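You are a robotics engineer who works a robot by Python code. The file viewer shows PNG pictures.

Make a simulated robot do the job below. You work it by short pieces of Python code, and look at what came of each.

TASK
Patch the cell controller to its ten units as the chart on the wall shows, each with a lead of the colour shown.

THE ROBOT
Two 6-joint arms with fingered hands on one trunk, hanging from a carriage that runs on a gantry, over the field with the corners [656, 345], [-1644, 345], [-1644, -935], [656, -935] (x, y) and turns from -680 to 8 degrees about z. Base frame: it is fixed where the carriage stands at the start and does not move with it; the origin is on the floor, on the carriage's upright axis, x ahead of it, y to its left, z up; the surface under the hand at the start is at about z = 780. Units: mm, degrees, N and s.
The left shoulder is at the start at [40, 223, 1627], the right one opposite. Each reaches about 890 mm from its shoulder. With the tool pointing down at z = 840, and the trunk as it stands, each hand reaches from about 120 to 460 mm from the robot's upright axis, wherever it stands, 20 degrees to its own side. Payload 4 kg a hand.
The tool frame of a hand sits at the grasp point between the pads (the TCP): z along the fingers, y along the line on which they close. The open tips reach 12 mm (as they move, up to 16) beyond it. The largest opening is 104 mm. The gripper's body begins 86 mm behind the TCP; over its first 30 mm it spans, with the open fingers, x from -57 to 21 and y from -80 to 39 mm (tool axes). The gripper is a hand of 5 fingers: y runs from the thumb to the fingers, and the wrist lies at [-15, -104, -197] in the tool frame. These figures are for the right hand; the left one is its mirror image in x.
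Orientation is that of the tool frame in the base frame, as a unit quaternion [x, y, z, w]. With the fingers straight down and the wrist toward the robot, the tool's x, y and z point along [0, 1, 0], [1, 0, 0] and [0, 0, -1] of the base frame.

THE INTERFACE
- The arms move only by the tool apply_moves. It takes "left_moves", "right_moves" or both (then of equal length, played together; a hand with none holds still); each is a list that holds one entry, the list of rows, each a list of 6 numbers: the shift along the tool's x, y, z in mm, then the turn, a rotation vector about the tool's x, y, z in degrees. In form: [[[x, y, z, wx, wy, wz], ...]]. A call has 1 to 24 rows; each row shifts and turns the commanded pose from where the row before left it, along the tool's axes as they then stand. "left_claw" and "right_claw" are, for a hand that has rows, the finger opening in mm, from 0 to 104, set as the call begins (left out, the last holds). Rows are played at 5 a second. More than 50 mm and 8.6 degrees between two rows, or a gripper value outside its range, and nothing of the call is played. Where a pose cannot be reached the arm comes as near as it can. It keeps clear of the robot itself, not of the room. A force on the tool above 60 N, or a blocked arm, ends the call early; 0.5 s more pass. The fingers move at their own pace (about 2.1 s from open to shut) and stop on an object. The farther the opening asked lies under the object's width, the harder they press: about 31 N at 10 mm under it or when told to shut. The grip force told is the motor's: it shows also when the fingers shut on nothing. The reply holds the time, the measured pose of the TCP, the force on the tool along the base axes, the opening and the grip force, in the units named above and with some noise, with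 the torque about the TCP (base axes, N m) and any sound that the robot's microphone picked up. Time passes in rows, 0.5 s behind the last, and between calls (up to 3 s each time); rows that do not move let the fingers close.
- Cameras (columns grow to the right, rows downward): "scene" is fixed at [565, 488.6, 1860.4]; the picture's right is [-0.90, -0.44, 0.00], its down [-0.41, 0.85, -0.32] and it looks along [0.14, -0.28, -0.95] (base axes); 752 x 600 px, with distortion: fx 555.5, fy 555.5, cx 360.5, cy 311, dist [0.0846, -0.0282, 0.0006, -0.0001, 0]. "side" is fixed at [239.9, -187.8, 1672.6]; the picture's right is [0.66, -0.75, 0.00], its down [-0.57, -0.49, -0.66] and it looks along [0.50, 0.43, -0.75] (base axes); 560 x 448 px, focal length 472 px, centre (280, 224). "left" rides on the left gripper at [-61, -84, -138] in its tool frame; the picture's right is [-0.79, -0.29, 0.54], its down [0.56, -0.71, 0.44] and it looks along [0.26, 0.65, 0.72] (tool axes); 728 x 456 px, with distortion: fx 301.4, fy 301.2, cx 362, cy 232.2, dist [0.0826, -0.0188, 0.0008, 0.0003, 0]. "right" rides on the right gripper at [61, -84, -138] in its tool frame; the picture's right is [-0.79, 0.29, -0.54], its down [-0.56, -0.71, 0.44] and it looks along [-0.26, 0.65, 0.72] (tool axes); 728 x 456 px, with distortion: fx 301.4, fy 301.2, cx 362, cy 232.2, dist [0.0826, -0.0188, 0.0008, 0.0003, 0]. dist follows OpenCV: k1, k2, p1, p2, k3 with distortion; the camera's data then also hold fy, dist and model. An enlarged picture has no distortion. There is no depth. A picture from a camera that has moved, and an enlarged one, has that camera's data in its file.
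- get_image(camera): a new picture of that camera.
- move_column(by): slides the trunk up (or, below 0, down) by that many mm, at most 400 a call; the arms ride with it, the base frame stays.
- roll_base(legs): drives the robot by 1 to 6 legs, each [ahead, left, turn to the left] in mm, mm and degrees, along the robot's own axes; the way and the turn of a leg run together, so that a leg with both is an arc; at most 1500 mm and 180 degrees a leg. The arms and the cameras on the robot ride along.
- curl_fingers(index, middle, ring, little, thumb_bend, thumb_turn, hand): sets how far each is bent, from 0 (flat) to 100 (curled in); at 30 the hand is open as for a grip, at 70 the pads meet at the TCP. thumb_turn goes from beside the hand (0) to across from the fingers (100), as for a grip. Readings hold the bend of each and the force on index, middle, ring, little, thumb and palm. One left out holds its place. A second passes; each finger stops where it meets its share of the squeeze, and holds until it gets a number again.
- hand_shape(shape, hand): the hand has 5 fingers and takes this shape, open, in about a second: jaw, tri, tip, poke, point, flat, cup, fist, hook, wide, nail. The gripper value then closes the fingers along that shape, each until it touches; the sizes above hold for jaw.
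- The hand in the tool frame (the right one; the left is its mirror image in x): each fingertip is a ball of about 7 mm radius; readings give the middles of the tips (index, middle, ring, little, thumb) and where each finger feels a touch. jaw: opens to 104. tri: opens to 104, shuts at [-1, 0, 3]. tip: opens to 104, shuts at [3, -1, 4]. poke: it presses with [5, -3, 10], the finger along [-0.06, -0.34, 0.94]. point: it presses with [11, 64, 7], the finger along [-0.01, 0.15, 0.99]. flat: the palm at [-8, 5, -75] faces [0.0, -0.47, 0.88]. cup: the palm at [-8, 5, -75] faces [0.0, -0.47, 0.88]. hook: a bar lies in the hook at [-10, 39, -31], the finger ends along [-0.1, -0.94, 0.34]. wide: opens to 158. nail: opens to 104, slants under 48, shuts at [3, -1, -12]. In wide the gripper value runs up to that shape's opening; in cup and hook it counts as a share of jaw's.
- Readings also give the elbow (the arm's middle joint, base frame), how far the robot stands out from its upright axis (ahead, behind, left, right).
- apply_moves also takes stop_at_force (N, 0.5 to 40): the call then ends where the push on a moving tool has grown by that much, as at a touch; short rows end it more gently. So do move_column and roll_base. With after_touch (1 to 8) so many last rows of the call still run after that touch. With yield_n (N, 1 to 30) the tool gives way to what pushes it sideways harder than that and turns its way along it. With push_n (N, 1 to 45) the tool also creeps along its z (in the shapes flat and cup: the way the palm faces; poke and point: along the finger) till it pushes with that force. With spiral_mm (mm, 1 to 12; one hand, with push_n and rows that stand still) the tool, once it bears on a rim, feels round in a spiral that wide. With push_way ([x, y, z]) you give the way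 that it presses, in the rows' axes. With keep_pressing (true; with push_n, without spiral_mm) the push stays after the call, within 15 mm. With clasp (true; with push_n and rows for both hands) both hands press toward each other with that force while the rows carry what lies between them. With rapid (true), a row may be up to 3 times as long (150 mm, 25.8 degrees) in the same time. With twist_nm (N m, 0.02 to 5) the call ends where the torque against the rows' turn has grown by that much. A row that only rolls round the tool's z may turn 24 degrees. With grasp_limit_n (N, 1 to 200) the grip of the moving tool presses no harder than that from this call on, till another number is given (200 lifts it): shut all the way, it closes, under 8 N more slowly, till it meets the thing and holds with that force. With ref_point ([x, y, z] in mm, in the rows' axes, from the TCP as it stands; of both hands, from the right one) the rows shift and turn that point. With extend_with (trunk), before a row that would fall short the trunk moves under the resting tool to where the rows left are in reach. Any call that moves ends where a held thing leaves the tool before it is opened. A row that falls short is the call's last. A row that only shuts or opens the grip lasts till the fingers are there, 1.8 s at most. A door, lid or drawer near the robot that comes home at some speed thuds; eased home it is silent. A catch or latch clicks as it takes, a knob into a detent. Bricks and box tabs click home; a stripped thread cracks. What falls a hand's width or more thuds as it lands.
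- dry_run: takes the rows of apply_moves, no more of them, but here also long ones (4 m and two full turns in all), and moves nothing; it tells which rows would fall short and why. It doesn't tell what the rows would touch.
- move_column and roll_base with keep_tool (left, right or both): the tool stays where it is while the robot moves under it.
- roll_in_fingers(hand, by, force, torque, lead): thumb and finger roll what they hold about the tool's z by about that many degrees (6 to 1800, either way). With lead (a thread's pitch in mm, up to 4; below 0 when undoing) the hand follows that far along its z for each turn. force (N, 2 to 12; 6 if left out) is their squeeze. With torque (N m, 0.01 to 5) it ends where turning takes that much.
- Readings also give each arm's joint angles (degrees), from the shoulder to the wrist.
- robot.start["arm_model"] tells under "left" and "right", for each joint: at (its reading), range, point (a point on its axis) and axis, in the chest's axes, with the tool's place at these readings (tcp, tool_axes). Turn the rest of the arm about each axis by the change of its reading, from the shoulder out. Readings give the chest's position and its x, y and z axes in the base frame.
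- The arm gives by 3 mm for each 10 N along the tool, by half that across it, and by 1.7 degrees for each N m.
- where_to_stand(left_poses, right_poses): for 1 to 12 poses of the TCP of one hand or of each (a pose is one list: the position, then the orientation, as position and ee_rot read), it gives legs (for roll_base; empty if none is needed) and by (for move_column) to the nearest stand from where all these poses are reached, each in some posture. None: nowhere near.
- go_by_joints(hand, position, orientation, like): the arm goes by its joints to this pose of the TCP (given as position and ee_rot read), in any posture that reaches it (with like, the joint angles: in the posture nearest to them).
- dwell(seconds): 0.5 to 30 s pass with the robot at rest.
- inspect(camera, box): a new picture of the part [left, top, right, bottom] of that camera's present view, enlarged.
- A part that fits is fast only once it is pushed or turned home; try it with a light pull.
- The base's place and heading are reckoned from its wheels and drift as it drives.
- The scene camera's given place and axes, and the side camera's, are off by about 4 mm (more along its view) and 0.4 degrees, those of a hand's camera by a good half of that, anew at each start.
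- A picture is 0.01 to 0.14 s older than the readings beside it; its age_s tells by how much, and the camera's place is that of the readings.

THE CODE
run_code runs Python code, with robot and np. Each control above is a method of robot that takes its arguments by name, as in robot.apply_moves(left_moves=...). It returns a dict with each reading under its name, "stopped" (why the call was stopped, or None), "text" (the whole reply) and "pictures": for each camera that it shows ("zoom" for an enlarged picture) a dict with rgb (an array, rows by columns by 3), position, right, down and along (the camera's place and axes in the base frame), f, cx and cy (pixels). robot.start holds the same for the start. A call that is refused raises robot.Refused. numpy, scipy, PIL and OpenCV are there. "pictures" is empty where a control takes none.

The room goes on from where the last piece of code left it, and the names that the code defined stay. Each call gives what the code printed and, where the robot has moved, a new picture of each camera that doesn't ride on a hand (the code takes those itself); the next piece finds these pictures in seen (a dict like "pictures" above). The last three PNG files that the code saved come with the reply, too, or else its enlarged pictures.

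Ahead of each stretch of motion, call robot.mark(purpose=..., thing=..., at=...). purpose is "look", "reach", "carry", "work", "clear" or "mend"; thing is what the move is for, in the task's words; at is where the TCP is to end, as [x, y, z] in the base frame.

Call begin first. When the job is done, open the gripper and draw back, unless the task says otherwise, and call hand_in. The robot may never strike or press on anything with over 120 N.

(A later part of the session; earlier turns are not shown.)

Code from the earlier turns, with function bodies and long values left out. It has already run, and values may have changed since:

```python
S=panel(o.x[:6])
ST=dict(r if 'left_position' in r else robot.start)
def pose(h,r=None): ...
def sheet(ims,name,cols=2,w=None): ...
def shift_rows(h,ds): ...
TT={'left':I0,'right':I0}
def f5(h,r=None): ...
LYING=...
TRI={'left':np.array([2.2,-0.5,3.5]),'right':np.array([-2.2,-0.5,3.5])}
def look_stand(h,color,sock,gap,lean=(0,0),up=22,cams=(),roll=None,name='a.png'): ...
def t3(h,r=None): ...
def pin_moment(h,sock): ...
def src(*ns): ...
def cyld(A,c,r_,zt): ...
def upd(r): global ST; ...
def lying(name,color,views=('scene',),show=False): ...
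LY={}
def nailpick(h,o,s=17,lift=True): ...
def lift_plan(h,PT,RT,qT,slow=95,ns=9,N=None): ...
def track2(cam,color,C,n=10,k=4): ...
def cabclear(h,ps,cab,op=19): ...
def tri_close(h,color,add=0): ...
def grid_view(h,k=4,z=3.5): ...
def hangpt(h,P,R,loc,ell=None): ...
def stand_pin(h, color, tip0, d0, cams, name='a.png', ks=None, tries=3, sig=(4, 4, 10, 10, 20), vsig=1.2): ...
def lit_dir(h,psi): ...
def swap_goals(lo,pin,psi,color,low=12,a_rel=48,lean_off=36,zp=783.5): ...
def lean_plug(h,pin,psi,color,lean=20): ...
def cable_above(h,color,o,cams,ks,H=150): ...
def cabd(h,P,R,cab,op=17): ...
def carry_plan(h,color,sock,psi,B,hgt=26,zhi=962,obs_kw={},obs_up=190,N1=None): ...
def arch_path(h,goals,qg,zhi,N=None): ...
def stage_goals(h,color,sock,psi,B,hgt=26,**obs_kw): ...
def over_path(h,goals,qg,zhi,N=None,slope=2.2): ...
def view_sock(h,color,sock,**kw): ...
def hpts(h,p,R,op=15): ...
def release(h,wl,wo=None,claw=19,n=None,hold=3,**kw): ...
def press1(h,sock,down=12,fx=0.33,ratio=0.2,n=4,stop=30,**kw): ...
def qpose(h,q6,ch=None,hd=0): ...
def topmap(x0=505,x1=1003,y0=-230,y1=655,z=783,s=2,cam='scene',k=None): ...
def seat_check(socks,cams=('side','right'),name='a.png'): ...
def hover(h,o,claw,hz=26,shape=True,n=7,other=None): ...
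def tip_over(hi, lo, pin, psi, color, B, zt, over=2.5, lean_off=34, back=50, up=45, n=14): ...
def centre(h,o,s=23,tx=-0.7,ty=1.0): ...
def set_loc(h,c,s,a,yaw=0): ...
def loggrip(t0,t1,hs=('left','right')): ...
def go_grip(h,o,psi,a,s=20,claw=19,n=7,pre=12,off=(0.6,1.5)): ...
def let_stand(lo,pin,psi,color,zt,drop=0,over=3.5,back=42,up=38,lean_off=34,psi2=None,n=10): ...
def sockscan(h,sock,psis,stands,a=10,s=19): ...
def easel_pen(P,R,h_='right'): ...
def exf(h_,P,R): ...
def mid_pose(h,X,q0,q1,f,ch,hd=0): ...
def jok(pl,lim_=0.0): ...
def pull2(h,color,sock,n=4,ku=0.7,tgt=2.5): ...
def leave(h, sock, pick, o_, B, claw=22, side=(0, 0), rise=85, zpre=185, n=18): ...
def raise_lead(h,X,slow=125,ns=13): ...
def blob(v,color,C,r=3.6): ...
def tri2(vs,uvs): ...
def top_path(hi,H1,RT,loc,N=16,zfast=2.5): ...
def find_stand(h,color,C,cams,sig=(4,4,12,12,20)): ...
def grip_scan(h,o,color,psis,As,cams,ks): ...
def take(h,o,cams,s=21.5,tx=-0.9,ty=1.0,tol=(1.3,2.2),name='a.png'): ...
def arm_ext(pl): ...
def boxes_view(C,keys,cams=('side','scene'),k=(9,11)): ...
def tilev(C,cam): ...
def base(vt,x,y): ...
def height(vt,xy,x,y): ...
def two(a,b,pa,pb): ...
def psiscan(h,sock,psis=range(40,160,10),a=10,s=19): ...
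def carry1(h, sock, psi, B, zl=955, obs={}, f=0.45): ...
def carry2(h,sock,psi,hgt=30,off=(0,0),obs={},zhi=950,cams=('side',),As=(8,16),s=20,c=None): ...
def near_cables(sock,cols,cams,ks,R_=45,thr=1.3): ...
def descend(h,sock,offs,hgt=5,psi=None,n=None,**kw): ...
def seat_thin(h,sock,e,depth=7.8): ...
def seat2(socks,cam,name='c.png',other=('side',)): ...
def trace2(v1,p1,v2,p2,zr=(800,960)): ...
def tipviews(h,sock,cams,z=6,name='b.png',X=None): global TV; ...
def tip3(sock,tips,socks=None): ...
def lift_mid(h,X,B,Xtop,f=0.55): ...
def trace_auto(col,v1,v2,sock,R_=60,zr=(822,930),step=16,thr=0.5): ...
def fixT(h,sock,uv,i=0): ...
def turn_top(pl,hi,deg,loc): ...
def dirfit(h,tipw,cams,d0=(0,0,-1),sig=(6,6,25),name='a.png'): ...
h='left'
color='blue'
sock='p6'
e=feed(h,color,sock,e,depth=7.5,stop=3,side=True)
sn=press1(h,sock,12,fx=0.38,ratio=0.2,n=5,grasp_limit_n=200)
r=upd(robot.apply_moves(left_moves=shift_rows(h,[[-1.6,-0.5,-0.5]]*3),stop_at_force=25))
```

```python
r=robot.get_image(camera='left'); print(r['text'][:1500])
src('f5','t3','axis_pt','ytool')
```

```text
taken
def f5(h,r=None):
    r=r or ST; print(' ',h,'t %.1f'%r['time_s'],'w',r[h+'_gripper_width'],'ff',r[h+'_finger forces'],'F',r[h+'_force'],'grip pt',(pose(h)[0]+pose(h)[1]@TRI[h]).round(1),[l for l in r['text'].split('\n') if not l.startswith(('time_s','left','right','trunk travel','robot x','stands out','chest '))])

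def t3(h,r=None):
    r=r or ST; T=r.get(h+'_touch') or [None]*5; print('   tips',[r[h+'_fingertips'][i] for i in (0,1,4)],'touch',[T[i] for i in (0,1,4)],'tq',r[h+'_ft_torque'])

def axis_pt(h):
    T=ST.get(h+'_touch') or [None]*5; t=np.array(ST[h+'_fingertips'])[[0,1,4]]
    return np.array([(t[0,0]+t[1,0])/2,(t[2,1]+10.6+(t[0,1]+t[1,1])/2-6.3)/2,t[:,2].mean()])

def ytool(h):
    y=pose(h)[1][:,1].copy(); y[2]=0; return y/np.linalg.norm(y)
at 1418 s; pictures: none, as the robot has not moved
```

```python
r=upd(robot.dwell(seconds=0.5)); f5(h); t3(h); print(pin_moment(h,sock)); print({k:v for k,v in r.items() if k.startswith('left') and ('bend' in k or 'curl' in k)})
oo=look_stand(h,color,sock,5,cams=('side',))
p,R=pose(h)
for i in (0,1,4): print(i,(TT[h][0]@(p+R@np.array(ST[h+'_fingertips'][i]))+TT[h][1]-S[sock]).round(1))
```

```text
left t 1418.9 w 0.0 ff [5.2, 25.0, 0.0, 0.0, 27.4, 0.0] F [2.3, 2.9, 9.4] grip pt [826.6 195.5 840.2] []
   tips [[-5.4, -8.8, -2.7], [10.6, 15.0, 5.1], [4.8, 0.4, 0.4]] touch [[-2.0, 7.3, -9.8], [7.1, 11.9, 5.9], [2.4, 2.3, -0.4]] tq [0.02, -0.24, 0.02]
(array([ -52.18, -132.22]), array([ 4.86, -1.92,  0.  ]))
{'left_bend': [75.0, 63.0, 100.0, 100.0, 71.0, 100.0]}
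   p6 gap 4.1 lean (x,y) [ 3.3 -0.8] roll -52 sd [0.51 0.59 0.7 ] [(0, 136), (77, 216), (18, 51)]
   plug axis - grip centre [ 7.3 -6.1  6.9] in tool [ 0.5  9.8 -6.4]
0 [-16.8   6.5  25.3]
1 [11.4  0.4 18.1]
4 [-3.   7.  22.3]
at 1419 s; pictures: scene, side, a.png
```

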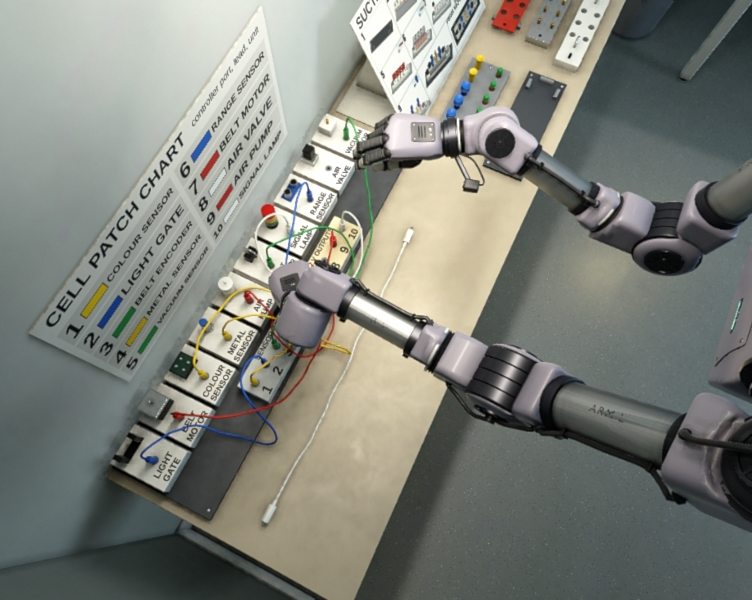

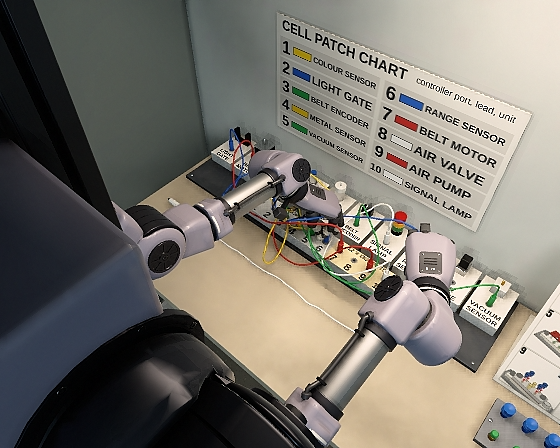

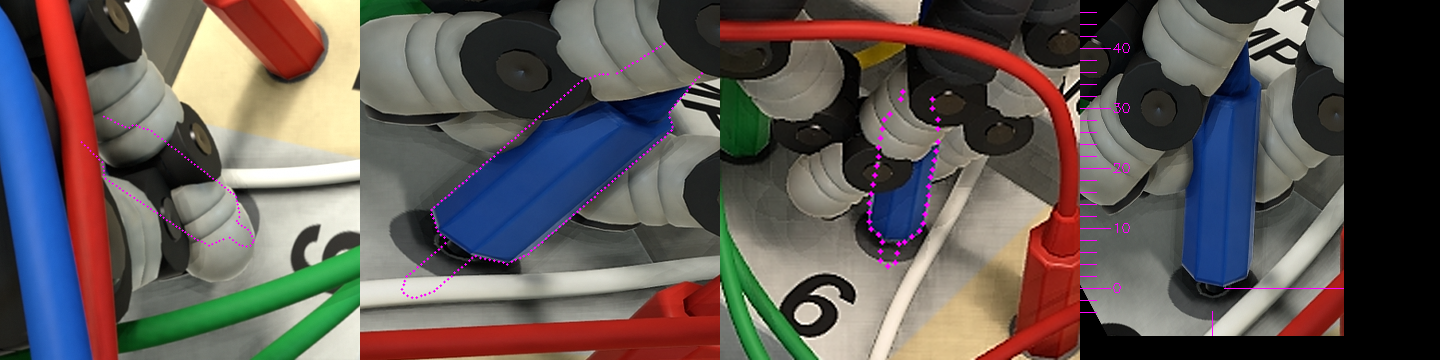

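```python
r=upd(robot.apply_moves(left_moves=shift_rows(h,[[-0.7,0,-2.2]]*3),stop_at_force=25)); f5(h); t3(h); print(pin_moment(h,sock), 'snap' in r['text'])
oo=look_stand(h,color,sock,0 if 'snap' in r['text'] else 3,cams=('side',))
```

```text
left t 1419.9 w 0.0 ff [9.6, 25.4, 0.0, 0.1, 30.8, 0.0] F [-0.2, 9.2, 15.9] grip pt [824.6 200.6 835.4] []
   tips [[-5.4, -8.8, -2.7], [9.1, 6.8, 2.7], [3.8, 4.3, -0.9]] touch [[-1.9, 8.7, -19.2], [7.1, 8.7, 1.6], [3.4, 5.6, -2.7]] tq [0.03, -0.26, 0.08]
(array([-151.28, -200.88]), array([ 8.95, -6.74,  0.  ])) False
   p6 gap 4.4 lean (x,y) [ 0.9 -4.7] roll -59 sd [0.44 0.86 0.99] [(4, 137), (79, 207), (19, 48)]
   plug axis - grip centre [  8.7 -13.2  10.6] in tool [-3.6 16.  -9.6]
at 1420 s; pictures: scene, side, a.png
```

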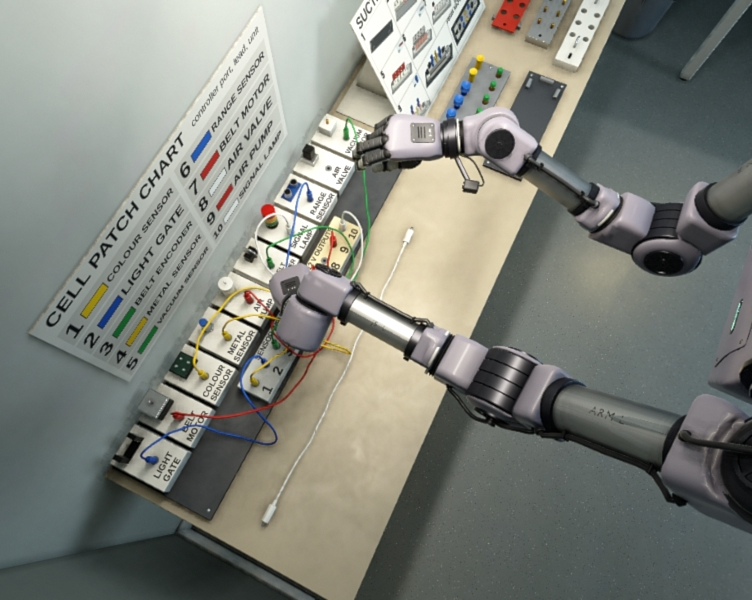

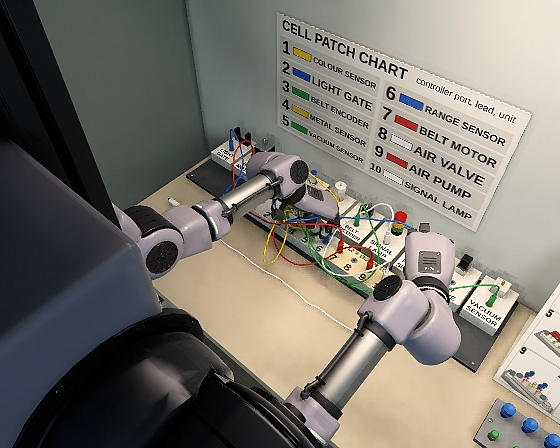

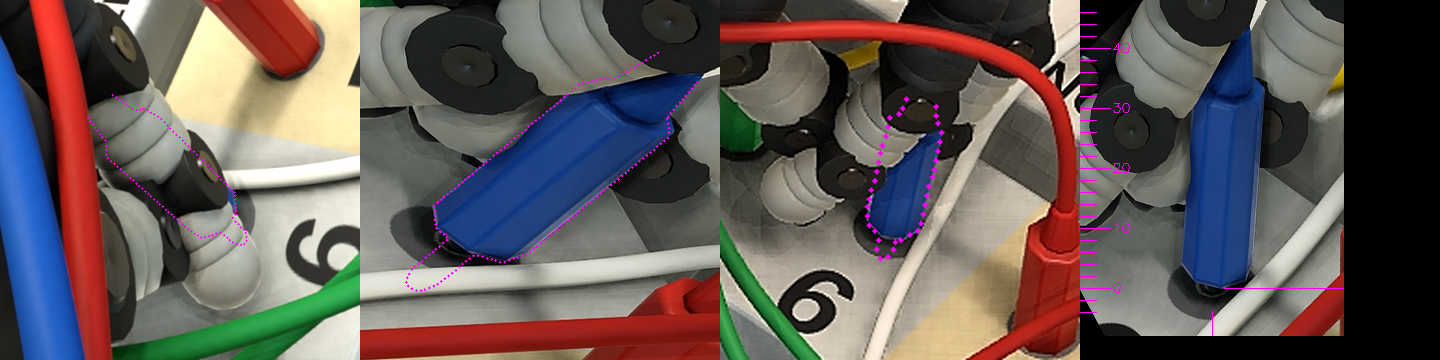

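```python
robot.mark(purpose='mend',thing='grip the blue plug in port 6 anew',at=[float(v) for v in pose(h)[0]+[0,0,3]])
r=upd(robot.apply_moves(left_moves=shift_rows(h,[[1.2,1.5,5.5]]*2))); f5(h); t3(h)
r=upd(robot.curl_fingers(middle=53,thumb_bend=58,hand='left')); f5(h); t3(h)
oo=look_stand(h,color,sock,4,cams=('side',))
def tipsrel(h,sock):
    p,R=pose(h); print('   tips - socket',[(TT[h][0]@(p+R@np.array(ST[h+'_fingertips'][i]))+TT[h][1]-S[sock]).round(1).tolist() for i in (0,1,4)])
tipsrel(h,sock); print(TRI[h])
```

```text
left t 1420.5 w 0.0 ff [0.1, 26.8, 0.1, 0.0, 0.0, 0.1] F [3.3, 6.2, -2.8] grip pt [822.1 201.7 837.7] []
   tips [[-5.4, -8.8, -2.7], [9.1, 6.8, 2.7], [3.7, 5.3, -1.4]] touch [None, [6.4, 10.0, 2.0], None] tq [0.16, -0.1, 0.12]
  left t 1421.9 w 1.9 ff [0.0, 0.0, 0.0, 0.1, 0.0, 0.1] F [0.0, -0.1, 0.2] grip pt [819.9 197.6 838.2] []
   tips [[-4.7, -15.2, -6.2], [10.3, 36.9, 4.8], [8.1, -22.8, 1.5]] touch [None, None, None] tq [0.01, 0.03, -0.02]
   p6 gap 4.8 lean (x,y) [ 2.2 -0.4] roll -52 sd [0.53 0.66 0.76] [(0, 133), (112, 215), (22, 52)]
   plug axis - grip centre [14.4 -7.9  8.5] in tool [ 4.1 16.2 -8. ]
   tips - socket [[-28.3, 13.8, 27.7], [19.1, -13.1, 18.2], [-24.7, 27.7, 19.0]]
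[ 2.2 -0.5  3.5]
at 1422 s; pictures: scene, side, a.png
```

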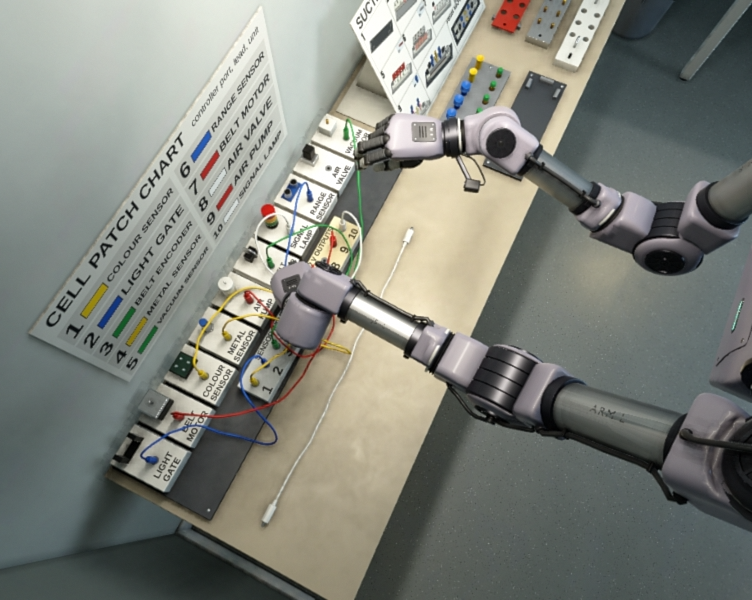

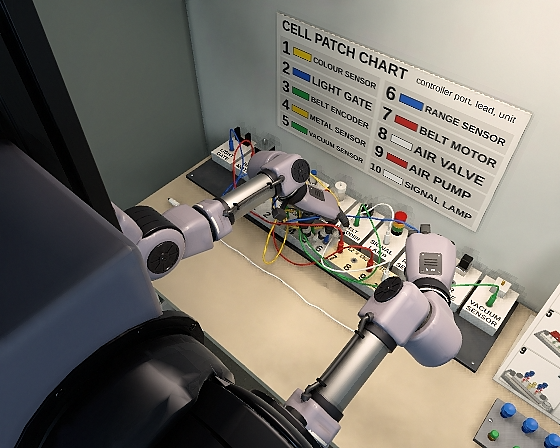

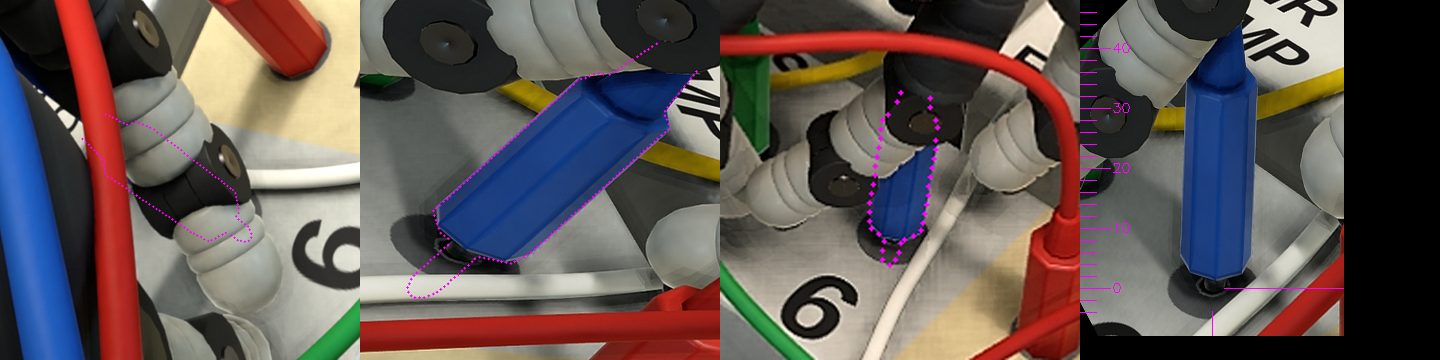

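```python
r=upd(robot.curl_fingers(index=57,hand='left')); f5(h); t3(h)
p,R=pose(h); d=oo['d']-R@np.array([-0.5,2.0,0])-[0,0,1.0]; print(d)
r=upd(robot.apply_moves(left_moves=shift_rows(h,[d*0.45,d*0.35,d*0.2,[0,0,0]]),left_claw=22,grasp_limit_n=12)); f5(h); t3(h)
oo=look_stand(h,color,sock,4.5,cams=('side',)); tipsrel(h,sock)
tipviews(h,sock,('left','right','side'),z=2)
```

```text
left t 1423.4 w 32.8 ff [0.1, 0.0, 0.0, 0.1, 0.0, 0.1] F [1.3, 0.2, -0.1] grip pt [820.  197.7 838.2] []
   tips [[-6.5, 22.1, 4.3], [10.5, 29.1, 4.0], [8.1, -22.8, 1.5]] touch [None, None, None] tq [0.0, 0.0, 0.0]
[13.36 -6.13  7.38]
  left t 1424.7 w 22.2 ff [0.0, 0.0, 0.0, 0.0, 0.1, 0.1] F [0.0, 0.7, 0.4] grip pt [834.1 190.2 846.1] []
   tips [[-7.2, 17.0, 3.4], [9.8, 18.9, 4.4], [-0.2, -17.1, 2.1]] touch [None, None, None] tq [-0.01, 0.0, -0.03]
   p6 gap 5.2 lean (x,y) [ 1.7 -1.5] roll -57 sd [0.32 0.18 0.17] [(48, 128), (123, 212), (31, 49)]
   plug axis - grip centre [ 0.7 -2.8  1. ] in tool [-1.6  2.5 -0.8]
   tips - socket [[6.2, -17.0, 27.5], [19.6, -6.4, 25.7], [-13.0, 12.1, 26.9]]
at 1425 s; pictures: scene, side, a.png, b.png
```

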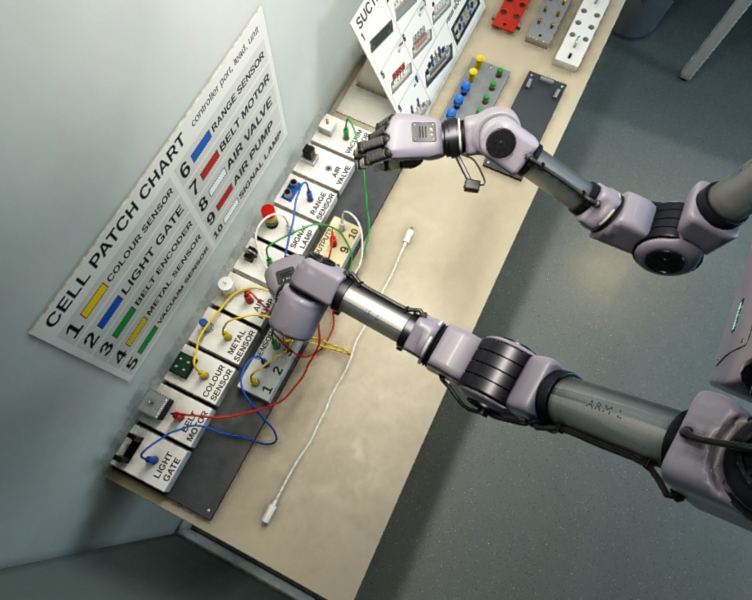

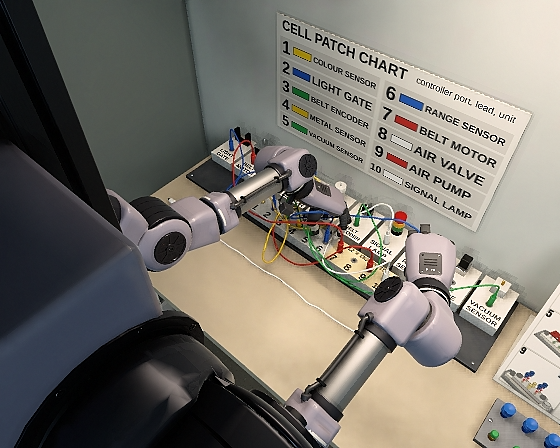

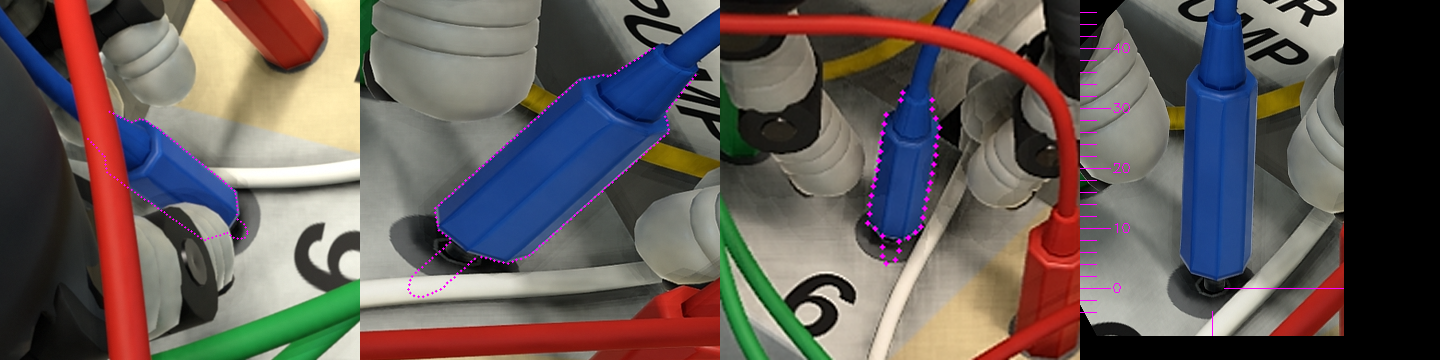

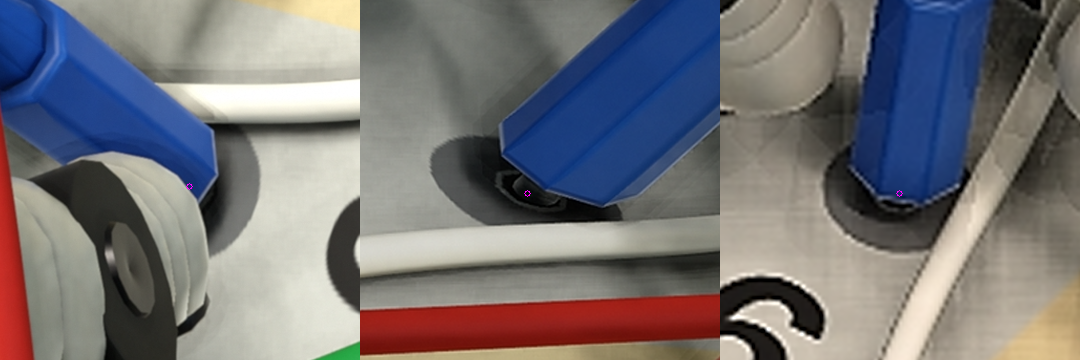

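```python
r=upd(robot.apply_moves(left_moves=[[[0]*6]*2],left_claw=0,grasp_limit_n=16)); f5(h); t3(h); print(pin_moment(h,sock))
oo=look_stand(h,color,sock,5,cams=('side',)); tipsrel(h,sock)
```

```text
left t 1425.7 w 3.9 ff [1.3, 0.3, 0.0, 0.0, 0.9, 0.0] F [0.2, -1.0, -0.2] grip pt [834.  190.1 846.2] []
   tips [[-6.5, 7.2, 4.8], [10.2, 6.0, 4.3], [0.0, -14.5, 3.4]] touch [[-4.4, 3.5, 5.2], None, [-0.7, -7.6, 3.6]] tq [0.01, -0.01, 0.03]
(array([44.33, -3.22]), array([0.11, 1.5 , 0.  ]))
   p6 gap 5.1 lean (x,y) [ 1.  -1.1] roll -57 sd [0.3  0.19 0.19] [(37, 126), (108, 209), (36, 50)]
   plug axis - grip centre [ 0.5 -2.7  0.5] in tool [-1.6  2.2 -0.3]
   tips - socket [[-0.4, -9.6, 26.2], [10.6, 3.1, 25.7], [-11.2, 10.4, 26.2]]
at 1426 s; pictures: scene, side, a.png
```

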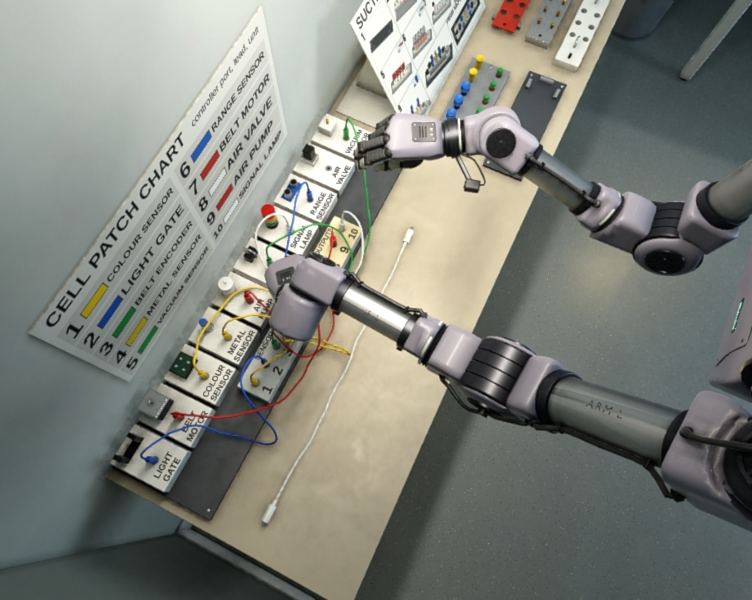

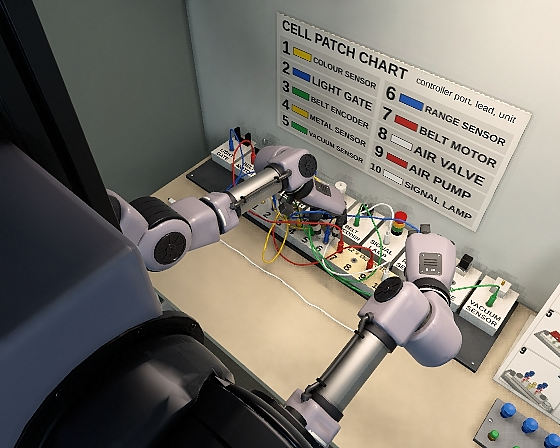

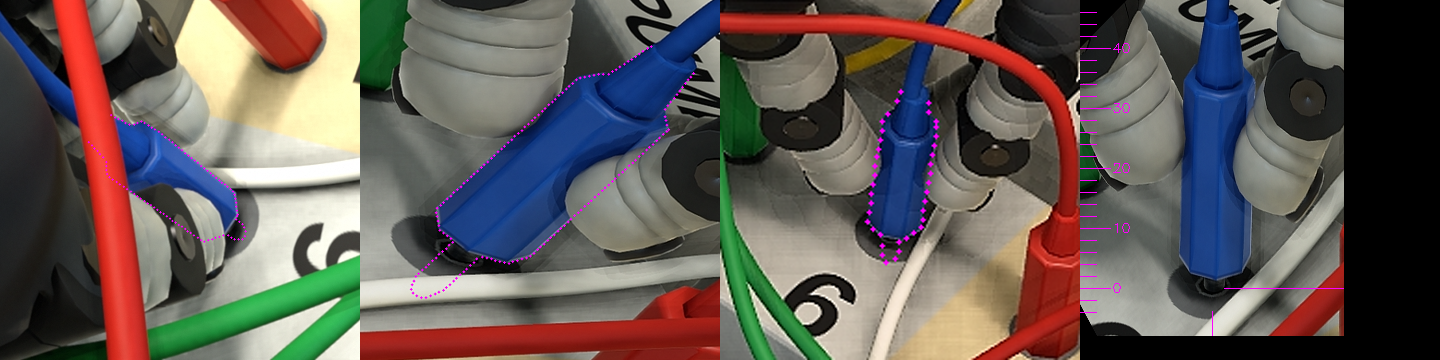

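```python
r=upd(robot.dwell(seconds=0.8)); f5(h); t3(h); print(pin_moment(h,sock))
oo=look_stand(h,color,sock,5,cams=('side',)); tipsrel(h,sock)
```

```text
left t 1426.6 w 1.0 ff [7.9, 3.0, 0.1, 0.0, 9.9, 0.0] F [0.3, 0.7, 1.4] grip pt [833.9 190.3 846.1] []
   tips [[-6.5, 7.2, 4.8], [10.7, 0.1, 2.7], [1.0, -12.3, 2.5]] touch [[-4.0, 4.5, 4.5], [4.1, -1.1, 2.3], [-0.9, -7.1, 2.7]] tq [-0.06, -0.01, 0.02]
(array([-87.79,   0.13]), array([-0.  , -2.87,  0.  ]))
   p6 gap 5.3 lean (x,y) [ 0.5 -2.5] roll -52 sd [0.31 0.17 0.16] [(37, 124), (89, 208), (22, 48)]
   plug axis - grip centre [ 0.3 -3.3  1.2] in tool [-2.2  2.6 -1. ]
   tips - socket [[-0.5, -9.6, 25.5], [6.6, 7.7, 26.3], [-9.0, 9.6, 26.5]]
at 1427 s; pictures: scene, side, a.png
```

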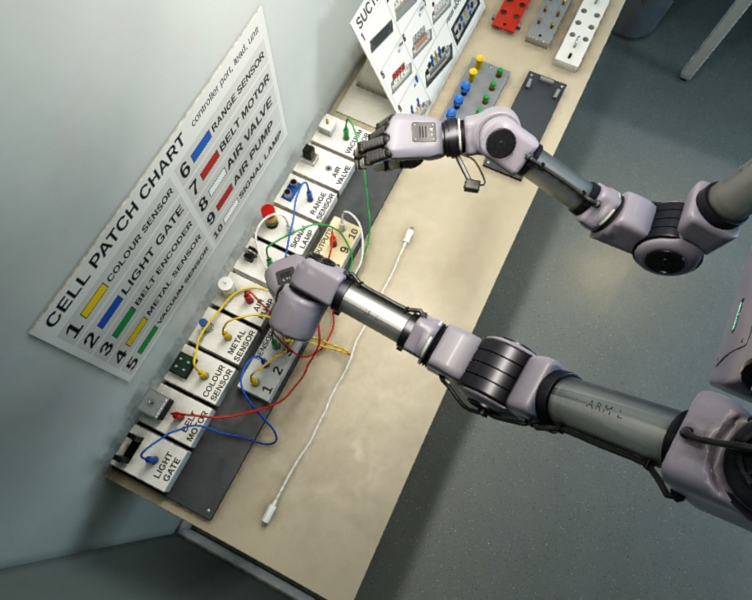

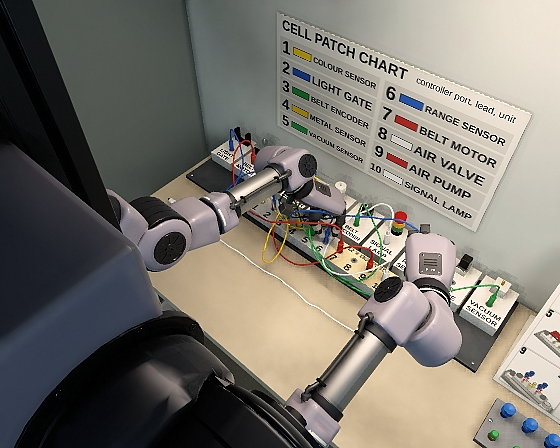

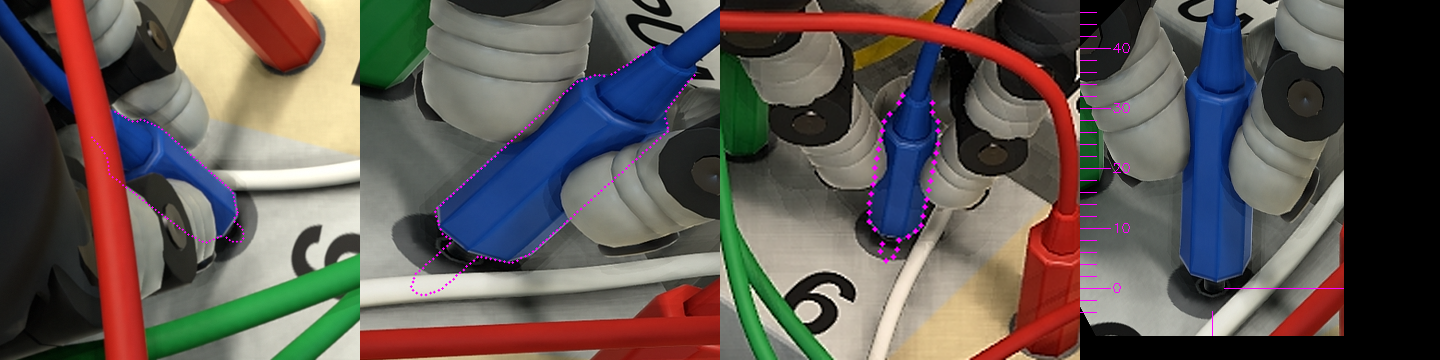

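```python
robot.mark(purpose='work',thing='press blue plug home in p6',at=[float(v) for v in pose(h)[0]-[0,0,6]])
sn=press1(h,sock,11.5,fx=0.33,ratio=0.2,n=4,grasp_limit_n=200); print(sn)
oo=look_stand(h,color,sock,0 if sn else 4,cams=('side',)); tipsrel(h,sock)
```

```text
left t 1427.9 w 0.1 ff [21.7, 0.0, 0.0, 0.1, 31.0, 0.1] F [1.3, -1.8, 9.0] grip pt [832.6 190.9 839.7] ['heard: snap']
   tips [[-5.9, 10.7, 5.6], [10.1, -4.9, 0.1], [0.2, -8.3, 2.0]] touch [[-5.3, 6.3, 6.8], None, [2.1, -5.6, 2.2]] tq [-0.11, 0.03, 0.0]
   side [-3.1 -3.1  0. ]
True
   p6 gap 0.6 lean (x,y) [-0.2 -2.6] roll -24 sd [0.32 0.16 0.17] [(44, 127), (65, 205), (22, 48)]
   plug axis - grip centre [-0.5 -2.   3.1] in tool [-1.9  1.2 -2.9]
   tips - socket [[2.6, -13.2, 18.5], [3.0, 9.5, 22.2], [-6.5, 4.8, 20.7]]
at 1428 s; pictures: scene, side, a.png
```

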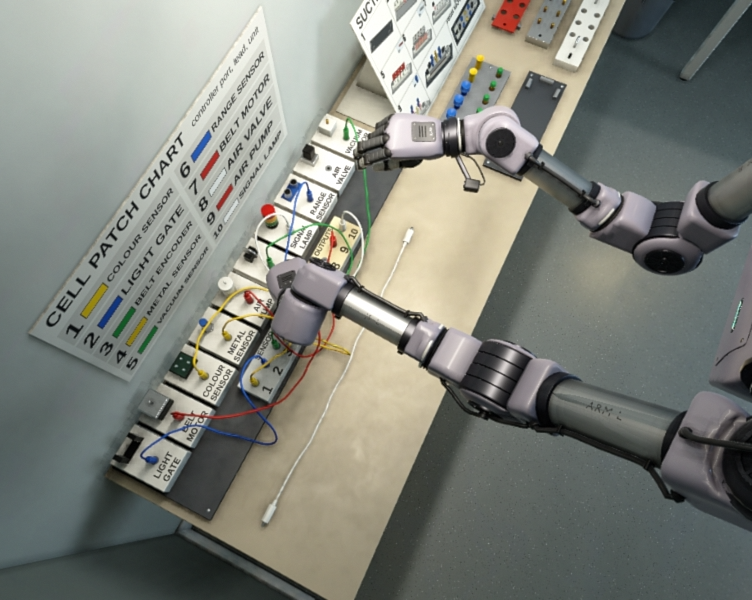

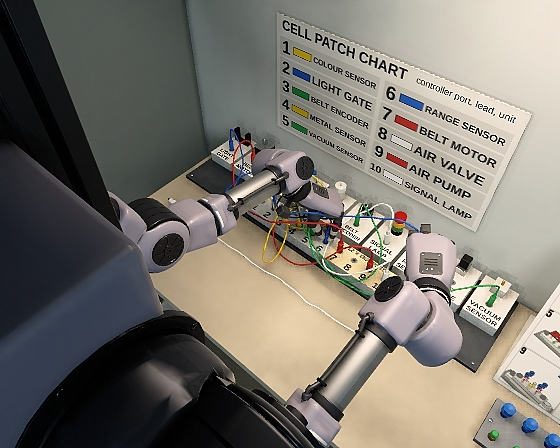

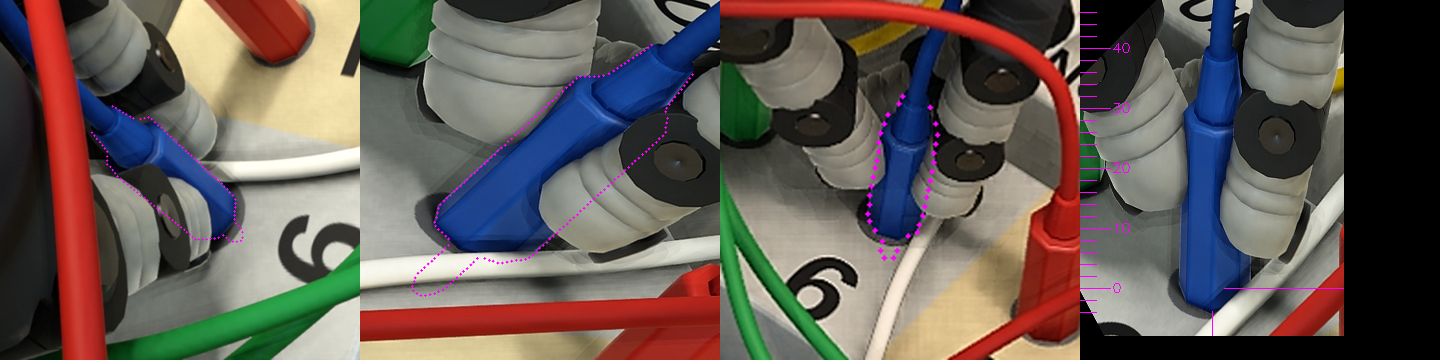

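```python
fz=pull2(h,color,sock,ku=0.62,tgt=1.8); t3(h)
oo=look_stand(h,color,sock,0,cams=('side',)); tipsrel(h,sock)
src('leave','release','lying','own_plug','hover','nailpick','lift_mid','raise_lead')
```

```text
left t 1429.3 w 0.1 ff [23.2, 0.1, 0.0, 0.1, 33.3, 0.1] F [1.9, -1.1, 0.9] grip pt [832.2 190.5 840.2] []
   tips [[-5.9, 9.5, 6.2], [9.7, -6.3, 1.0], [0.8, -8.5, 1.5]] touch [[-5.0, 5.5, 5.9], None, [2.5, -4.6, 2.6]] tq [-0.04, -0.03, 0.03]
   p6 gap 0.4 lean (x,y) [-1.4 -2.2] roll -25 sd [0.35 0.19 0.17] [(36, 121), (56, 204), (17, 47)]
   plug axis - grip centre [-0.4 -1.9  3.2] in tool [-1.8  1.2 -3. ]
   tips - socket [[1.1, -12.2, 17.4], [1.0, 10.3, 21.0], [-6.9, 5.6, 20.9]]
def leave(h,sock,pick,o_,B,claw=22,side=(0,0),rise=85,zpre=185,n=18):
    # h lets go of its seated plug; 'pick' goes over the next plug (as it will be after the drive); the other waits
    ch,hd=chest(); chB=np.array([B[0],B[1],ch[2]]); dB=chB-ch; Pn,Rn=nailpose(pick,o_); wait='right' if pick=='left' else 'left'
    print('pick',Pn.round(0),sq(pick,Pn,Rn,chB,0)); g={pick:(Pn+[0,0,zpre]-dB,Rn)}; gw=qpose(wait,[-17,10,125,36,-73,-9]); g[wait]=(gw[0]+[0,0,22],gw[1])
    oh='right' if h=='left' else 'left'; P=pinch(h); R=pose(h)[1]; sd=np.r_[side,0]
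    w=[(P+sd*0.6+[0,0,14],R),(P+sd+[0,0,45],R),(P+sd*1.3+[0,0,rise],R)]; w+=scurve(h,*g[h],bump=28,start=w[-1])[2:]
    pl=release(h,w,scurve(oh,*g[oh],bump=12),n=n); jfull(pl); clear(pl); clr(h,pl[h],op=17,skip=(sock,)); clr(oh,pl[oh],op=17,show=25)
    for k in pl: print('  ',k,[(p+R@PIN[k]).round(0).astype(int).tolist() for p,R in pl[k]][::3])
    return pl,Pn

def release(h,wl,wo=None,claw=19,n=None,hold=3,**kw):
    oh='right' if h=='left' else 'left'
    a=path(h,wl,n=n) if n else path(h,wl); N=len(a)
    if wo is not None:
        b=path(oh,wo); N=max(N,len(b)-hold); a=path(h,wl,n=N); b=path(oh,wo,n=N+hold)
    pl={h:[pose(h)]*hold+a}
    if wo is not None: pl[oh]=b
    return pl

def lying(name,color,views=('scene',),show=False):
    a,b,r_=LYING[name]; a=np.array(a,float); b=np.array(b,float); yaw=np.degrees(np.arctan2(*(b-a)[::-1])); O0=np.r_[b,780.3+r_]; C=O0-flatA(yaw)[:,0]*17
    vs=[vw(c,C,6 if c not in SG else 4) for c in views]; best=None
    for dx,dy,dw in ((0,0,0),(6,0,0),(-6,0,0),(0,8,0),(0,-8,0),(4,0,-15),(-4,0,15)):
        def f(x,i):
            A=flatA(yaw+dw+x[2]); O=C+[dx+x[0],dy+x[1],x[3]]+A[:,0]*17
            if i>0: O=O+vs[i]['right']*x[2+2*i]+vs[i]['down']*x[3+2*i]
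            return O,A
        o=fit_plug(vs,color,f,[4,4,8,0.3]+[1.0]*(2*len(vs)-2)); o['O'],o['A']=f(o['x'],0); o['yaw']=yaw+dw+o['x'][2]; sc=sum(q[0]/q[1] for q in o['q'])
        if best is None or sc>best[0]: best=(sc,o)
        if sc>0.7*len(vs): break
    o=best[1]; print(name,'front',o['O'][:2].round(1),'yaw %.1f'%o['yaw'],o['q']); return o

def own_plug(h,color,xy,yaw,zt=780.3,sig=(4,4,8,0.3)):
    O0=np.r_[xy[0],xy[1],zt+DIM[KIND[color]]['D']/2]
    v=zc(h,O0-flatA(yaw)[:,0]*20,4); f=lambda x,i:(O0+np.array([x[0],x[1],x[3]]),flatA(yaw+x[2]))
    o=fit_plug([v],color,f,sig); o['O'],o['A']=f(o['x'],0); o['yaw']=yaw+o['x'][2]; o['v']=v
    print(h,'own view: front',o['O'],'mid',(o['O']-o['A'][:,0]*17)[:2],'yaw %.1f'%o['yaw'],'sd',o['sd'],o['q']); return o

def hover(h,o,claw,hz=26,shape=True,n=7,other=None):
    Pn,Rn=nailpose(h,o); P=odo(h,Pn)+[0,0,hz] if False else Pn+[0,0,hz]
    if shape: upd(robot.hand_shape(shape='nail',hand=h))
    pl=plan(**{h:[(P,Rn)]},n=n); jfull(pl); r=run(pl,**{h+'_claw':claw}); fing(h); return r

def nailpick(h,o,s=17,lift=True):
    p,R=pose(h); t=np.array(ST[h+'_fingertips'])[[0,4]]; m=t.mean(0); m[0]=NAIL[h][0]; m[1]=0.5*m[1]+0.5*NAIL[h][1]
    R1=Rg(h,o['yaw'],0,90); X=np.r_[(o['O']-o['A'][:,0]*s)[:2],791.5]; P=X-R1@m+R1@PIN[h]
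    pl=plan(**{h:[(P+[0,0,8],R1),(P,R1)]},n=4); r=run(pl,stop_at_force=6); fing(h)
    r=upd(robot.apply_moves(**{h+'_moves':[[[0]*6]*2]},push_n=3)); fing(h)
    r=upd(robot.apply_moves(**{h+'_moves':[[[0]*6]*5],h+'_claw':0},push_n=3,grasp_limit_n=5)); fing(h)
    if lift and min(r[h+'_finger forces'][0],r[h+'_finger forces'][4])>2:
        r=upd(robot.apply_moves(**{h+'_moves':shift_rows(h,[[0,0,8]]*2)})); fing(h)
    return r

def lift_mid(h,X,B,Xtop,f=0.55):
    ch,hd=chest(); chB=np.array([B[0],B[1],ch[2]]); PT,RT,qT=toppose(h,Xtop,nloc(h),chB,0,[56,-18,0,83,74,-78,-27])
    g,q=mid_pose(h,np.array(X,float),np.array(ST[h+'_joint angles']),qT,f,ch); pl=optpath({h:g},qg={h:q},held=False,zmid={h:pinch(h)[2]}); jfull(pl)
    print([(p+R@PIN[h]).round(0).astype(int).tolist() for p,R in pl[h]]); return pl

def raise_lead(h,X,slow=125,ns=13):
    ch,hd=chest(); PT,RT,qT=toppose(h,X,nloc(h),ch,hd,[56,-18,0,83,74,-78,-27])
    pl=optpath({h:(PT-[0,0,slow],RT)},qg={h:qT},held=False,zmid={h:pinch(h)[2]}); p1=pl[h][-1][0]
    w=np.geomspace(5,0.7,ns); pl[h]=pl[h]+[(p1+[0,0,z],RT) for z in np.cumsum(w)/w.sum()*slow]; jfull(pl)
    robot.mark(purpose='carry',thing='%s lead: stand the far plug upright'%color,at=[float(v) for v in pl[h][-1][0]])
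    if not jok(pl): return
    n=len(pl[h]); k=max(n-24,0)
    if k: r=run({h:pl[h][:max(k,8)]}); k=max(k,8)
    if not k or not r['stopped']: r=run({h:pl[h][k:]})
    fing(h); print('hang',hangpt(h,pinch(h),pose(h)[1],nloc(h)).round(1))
at 1429 s; pictures: scene, side, a.png
```

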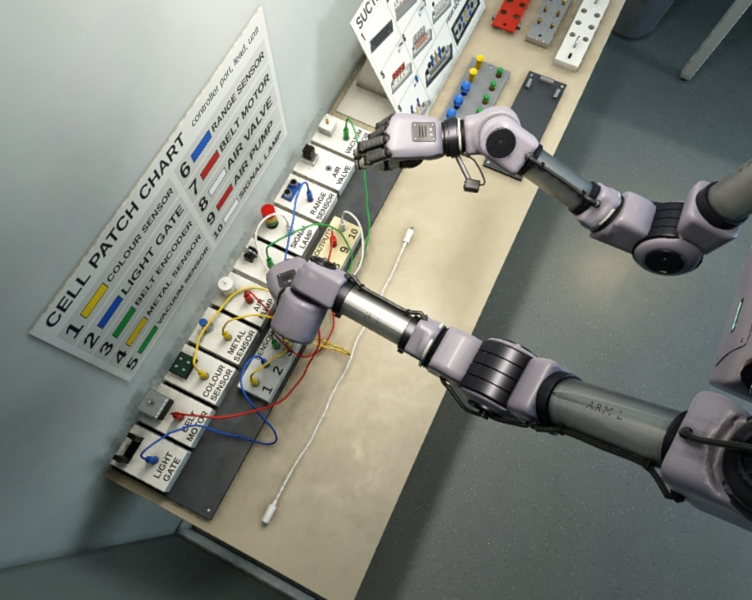

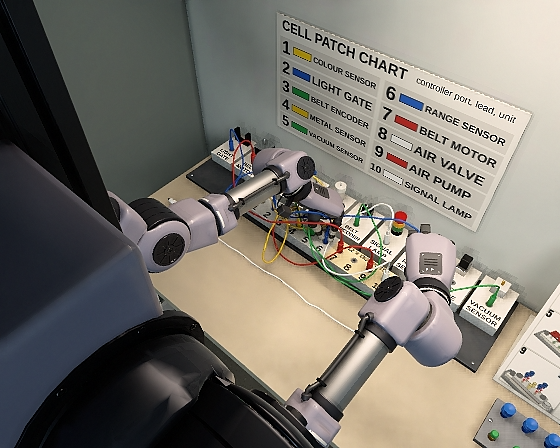

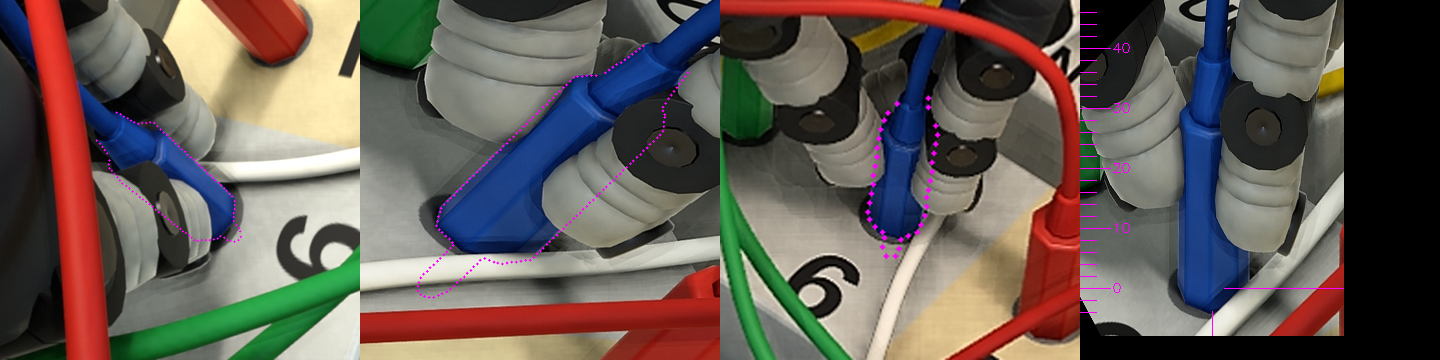

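```python
r=upd(robot.apply_moves(left_moves=shift_rows(h,[[0.3,0,1.0]]*2))); f5(h); t3(h)
oo=look_stand(h,color,sock,0,cams=('side',))
print({k:v for k,v in LYING.items()})
for n_ in ('L3l','L3r'): LY[n_]=lying(n_,'white')
sheet([LY['L3l']['ov'][0],LY['L3r']['ov'][0]],'b.png',2)
```

```text
left t 1430.0 w 0.1 ff [22.0, 0.0, 0.0, 0.0, 32.8, 0.2] F [2.8, -0.4, -0.4] grip pt [832.  192.4 840.6] []
   tips [[-5.9, 9.5, 6.2], [9.7, -6.3, 1.0], [0.6, -8.1, 2.5]] touch [[-4.5, 6.2, 6.3], None, [2.0, -4.8, 1.4]] tq [-0.04, -0.08, -0.04]
   p6 gap 0.4 lean (x,y) [-1.2 -2.6] roll -27 sd [0.35 0.18 0.17] [(34, 121), (51, 203), (18, 47)]
   plug axis - grip centre [-0.3 -4.   2.9] in tool [-3.2  2.8 -2.6]
{'L3l': ((np.float64(702.2373664523602), np.float64(564.2738927106294)), (np.float64(702.9772133771991), np.float64(594.2647684318852)), 6.5), 'L3r': ((np.float64(705.5358280695796), np.float64(-16.50203409894769)), (np.float64(708.7855242789441), np.float64(-46.32550597173342)), 6.5)}
L3l front [702.2 594.3] yaw 89.5 [(93, 97)]
L3r front [708.2 -46.6] yaw -86.6 [(62, 69)]
at 1430 s; pictures: scene, side, a.png, b.png
```

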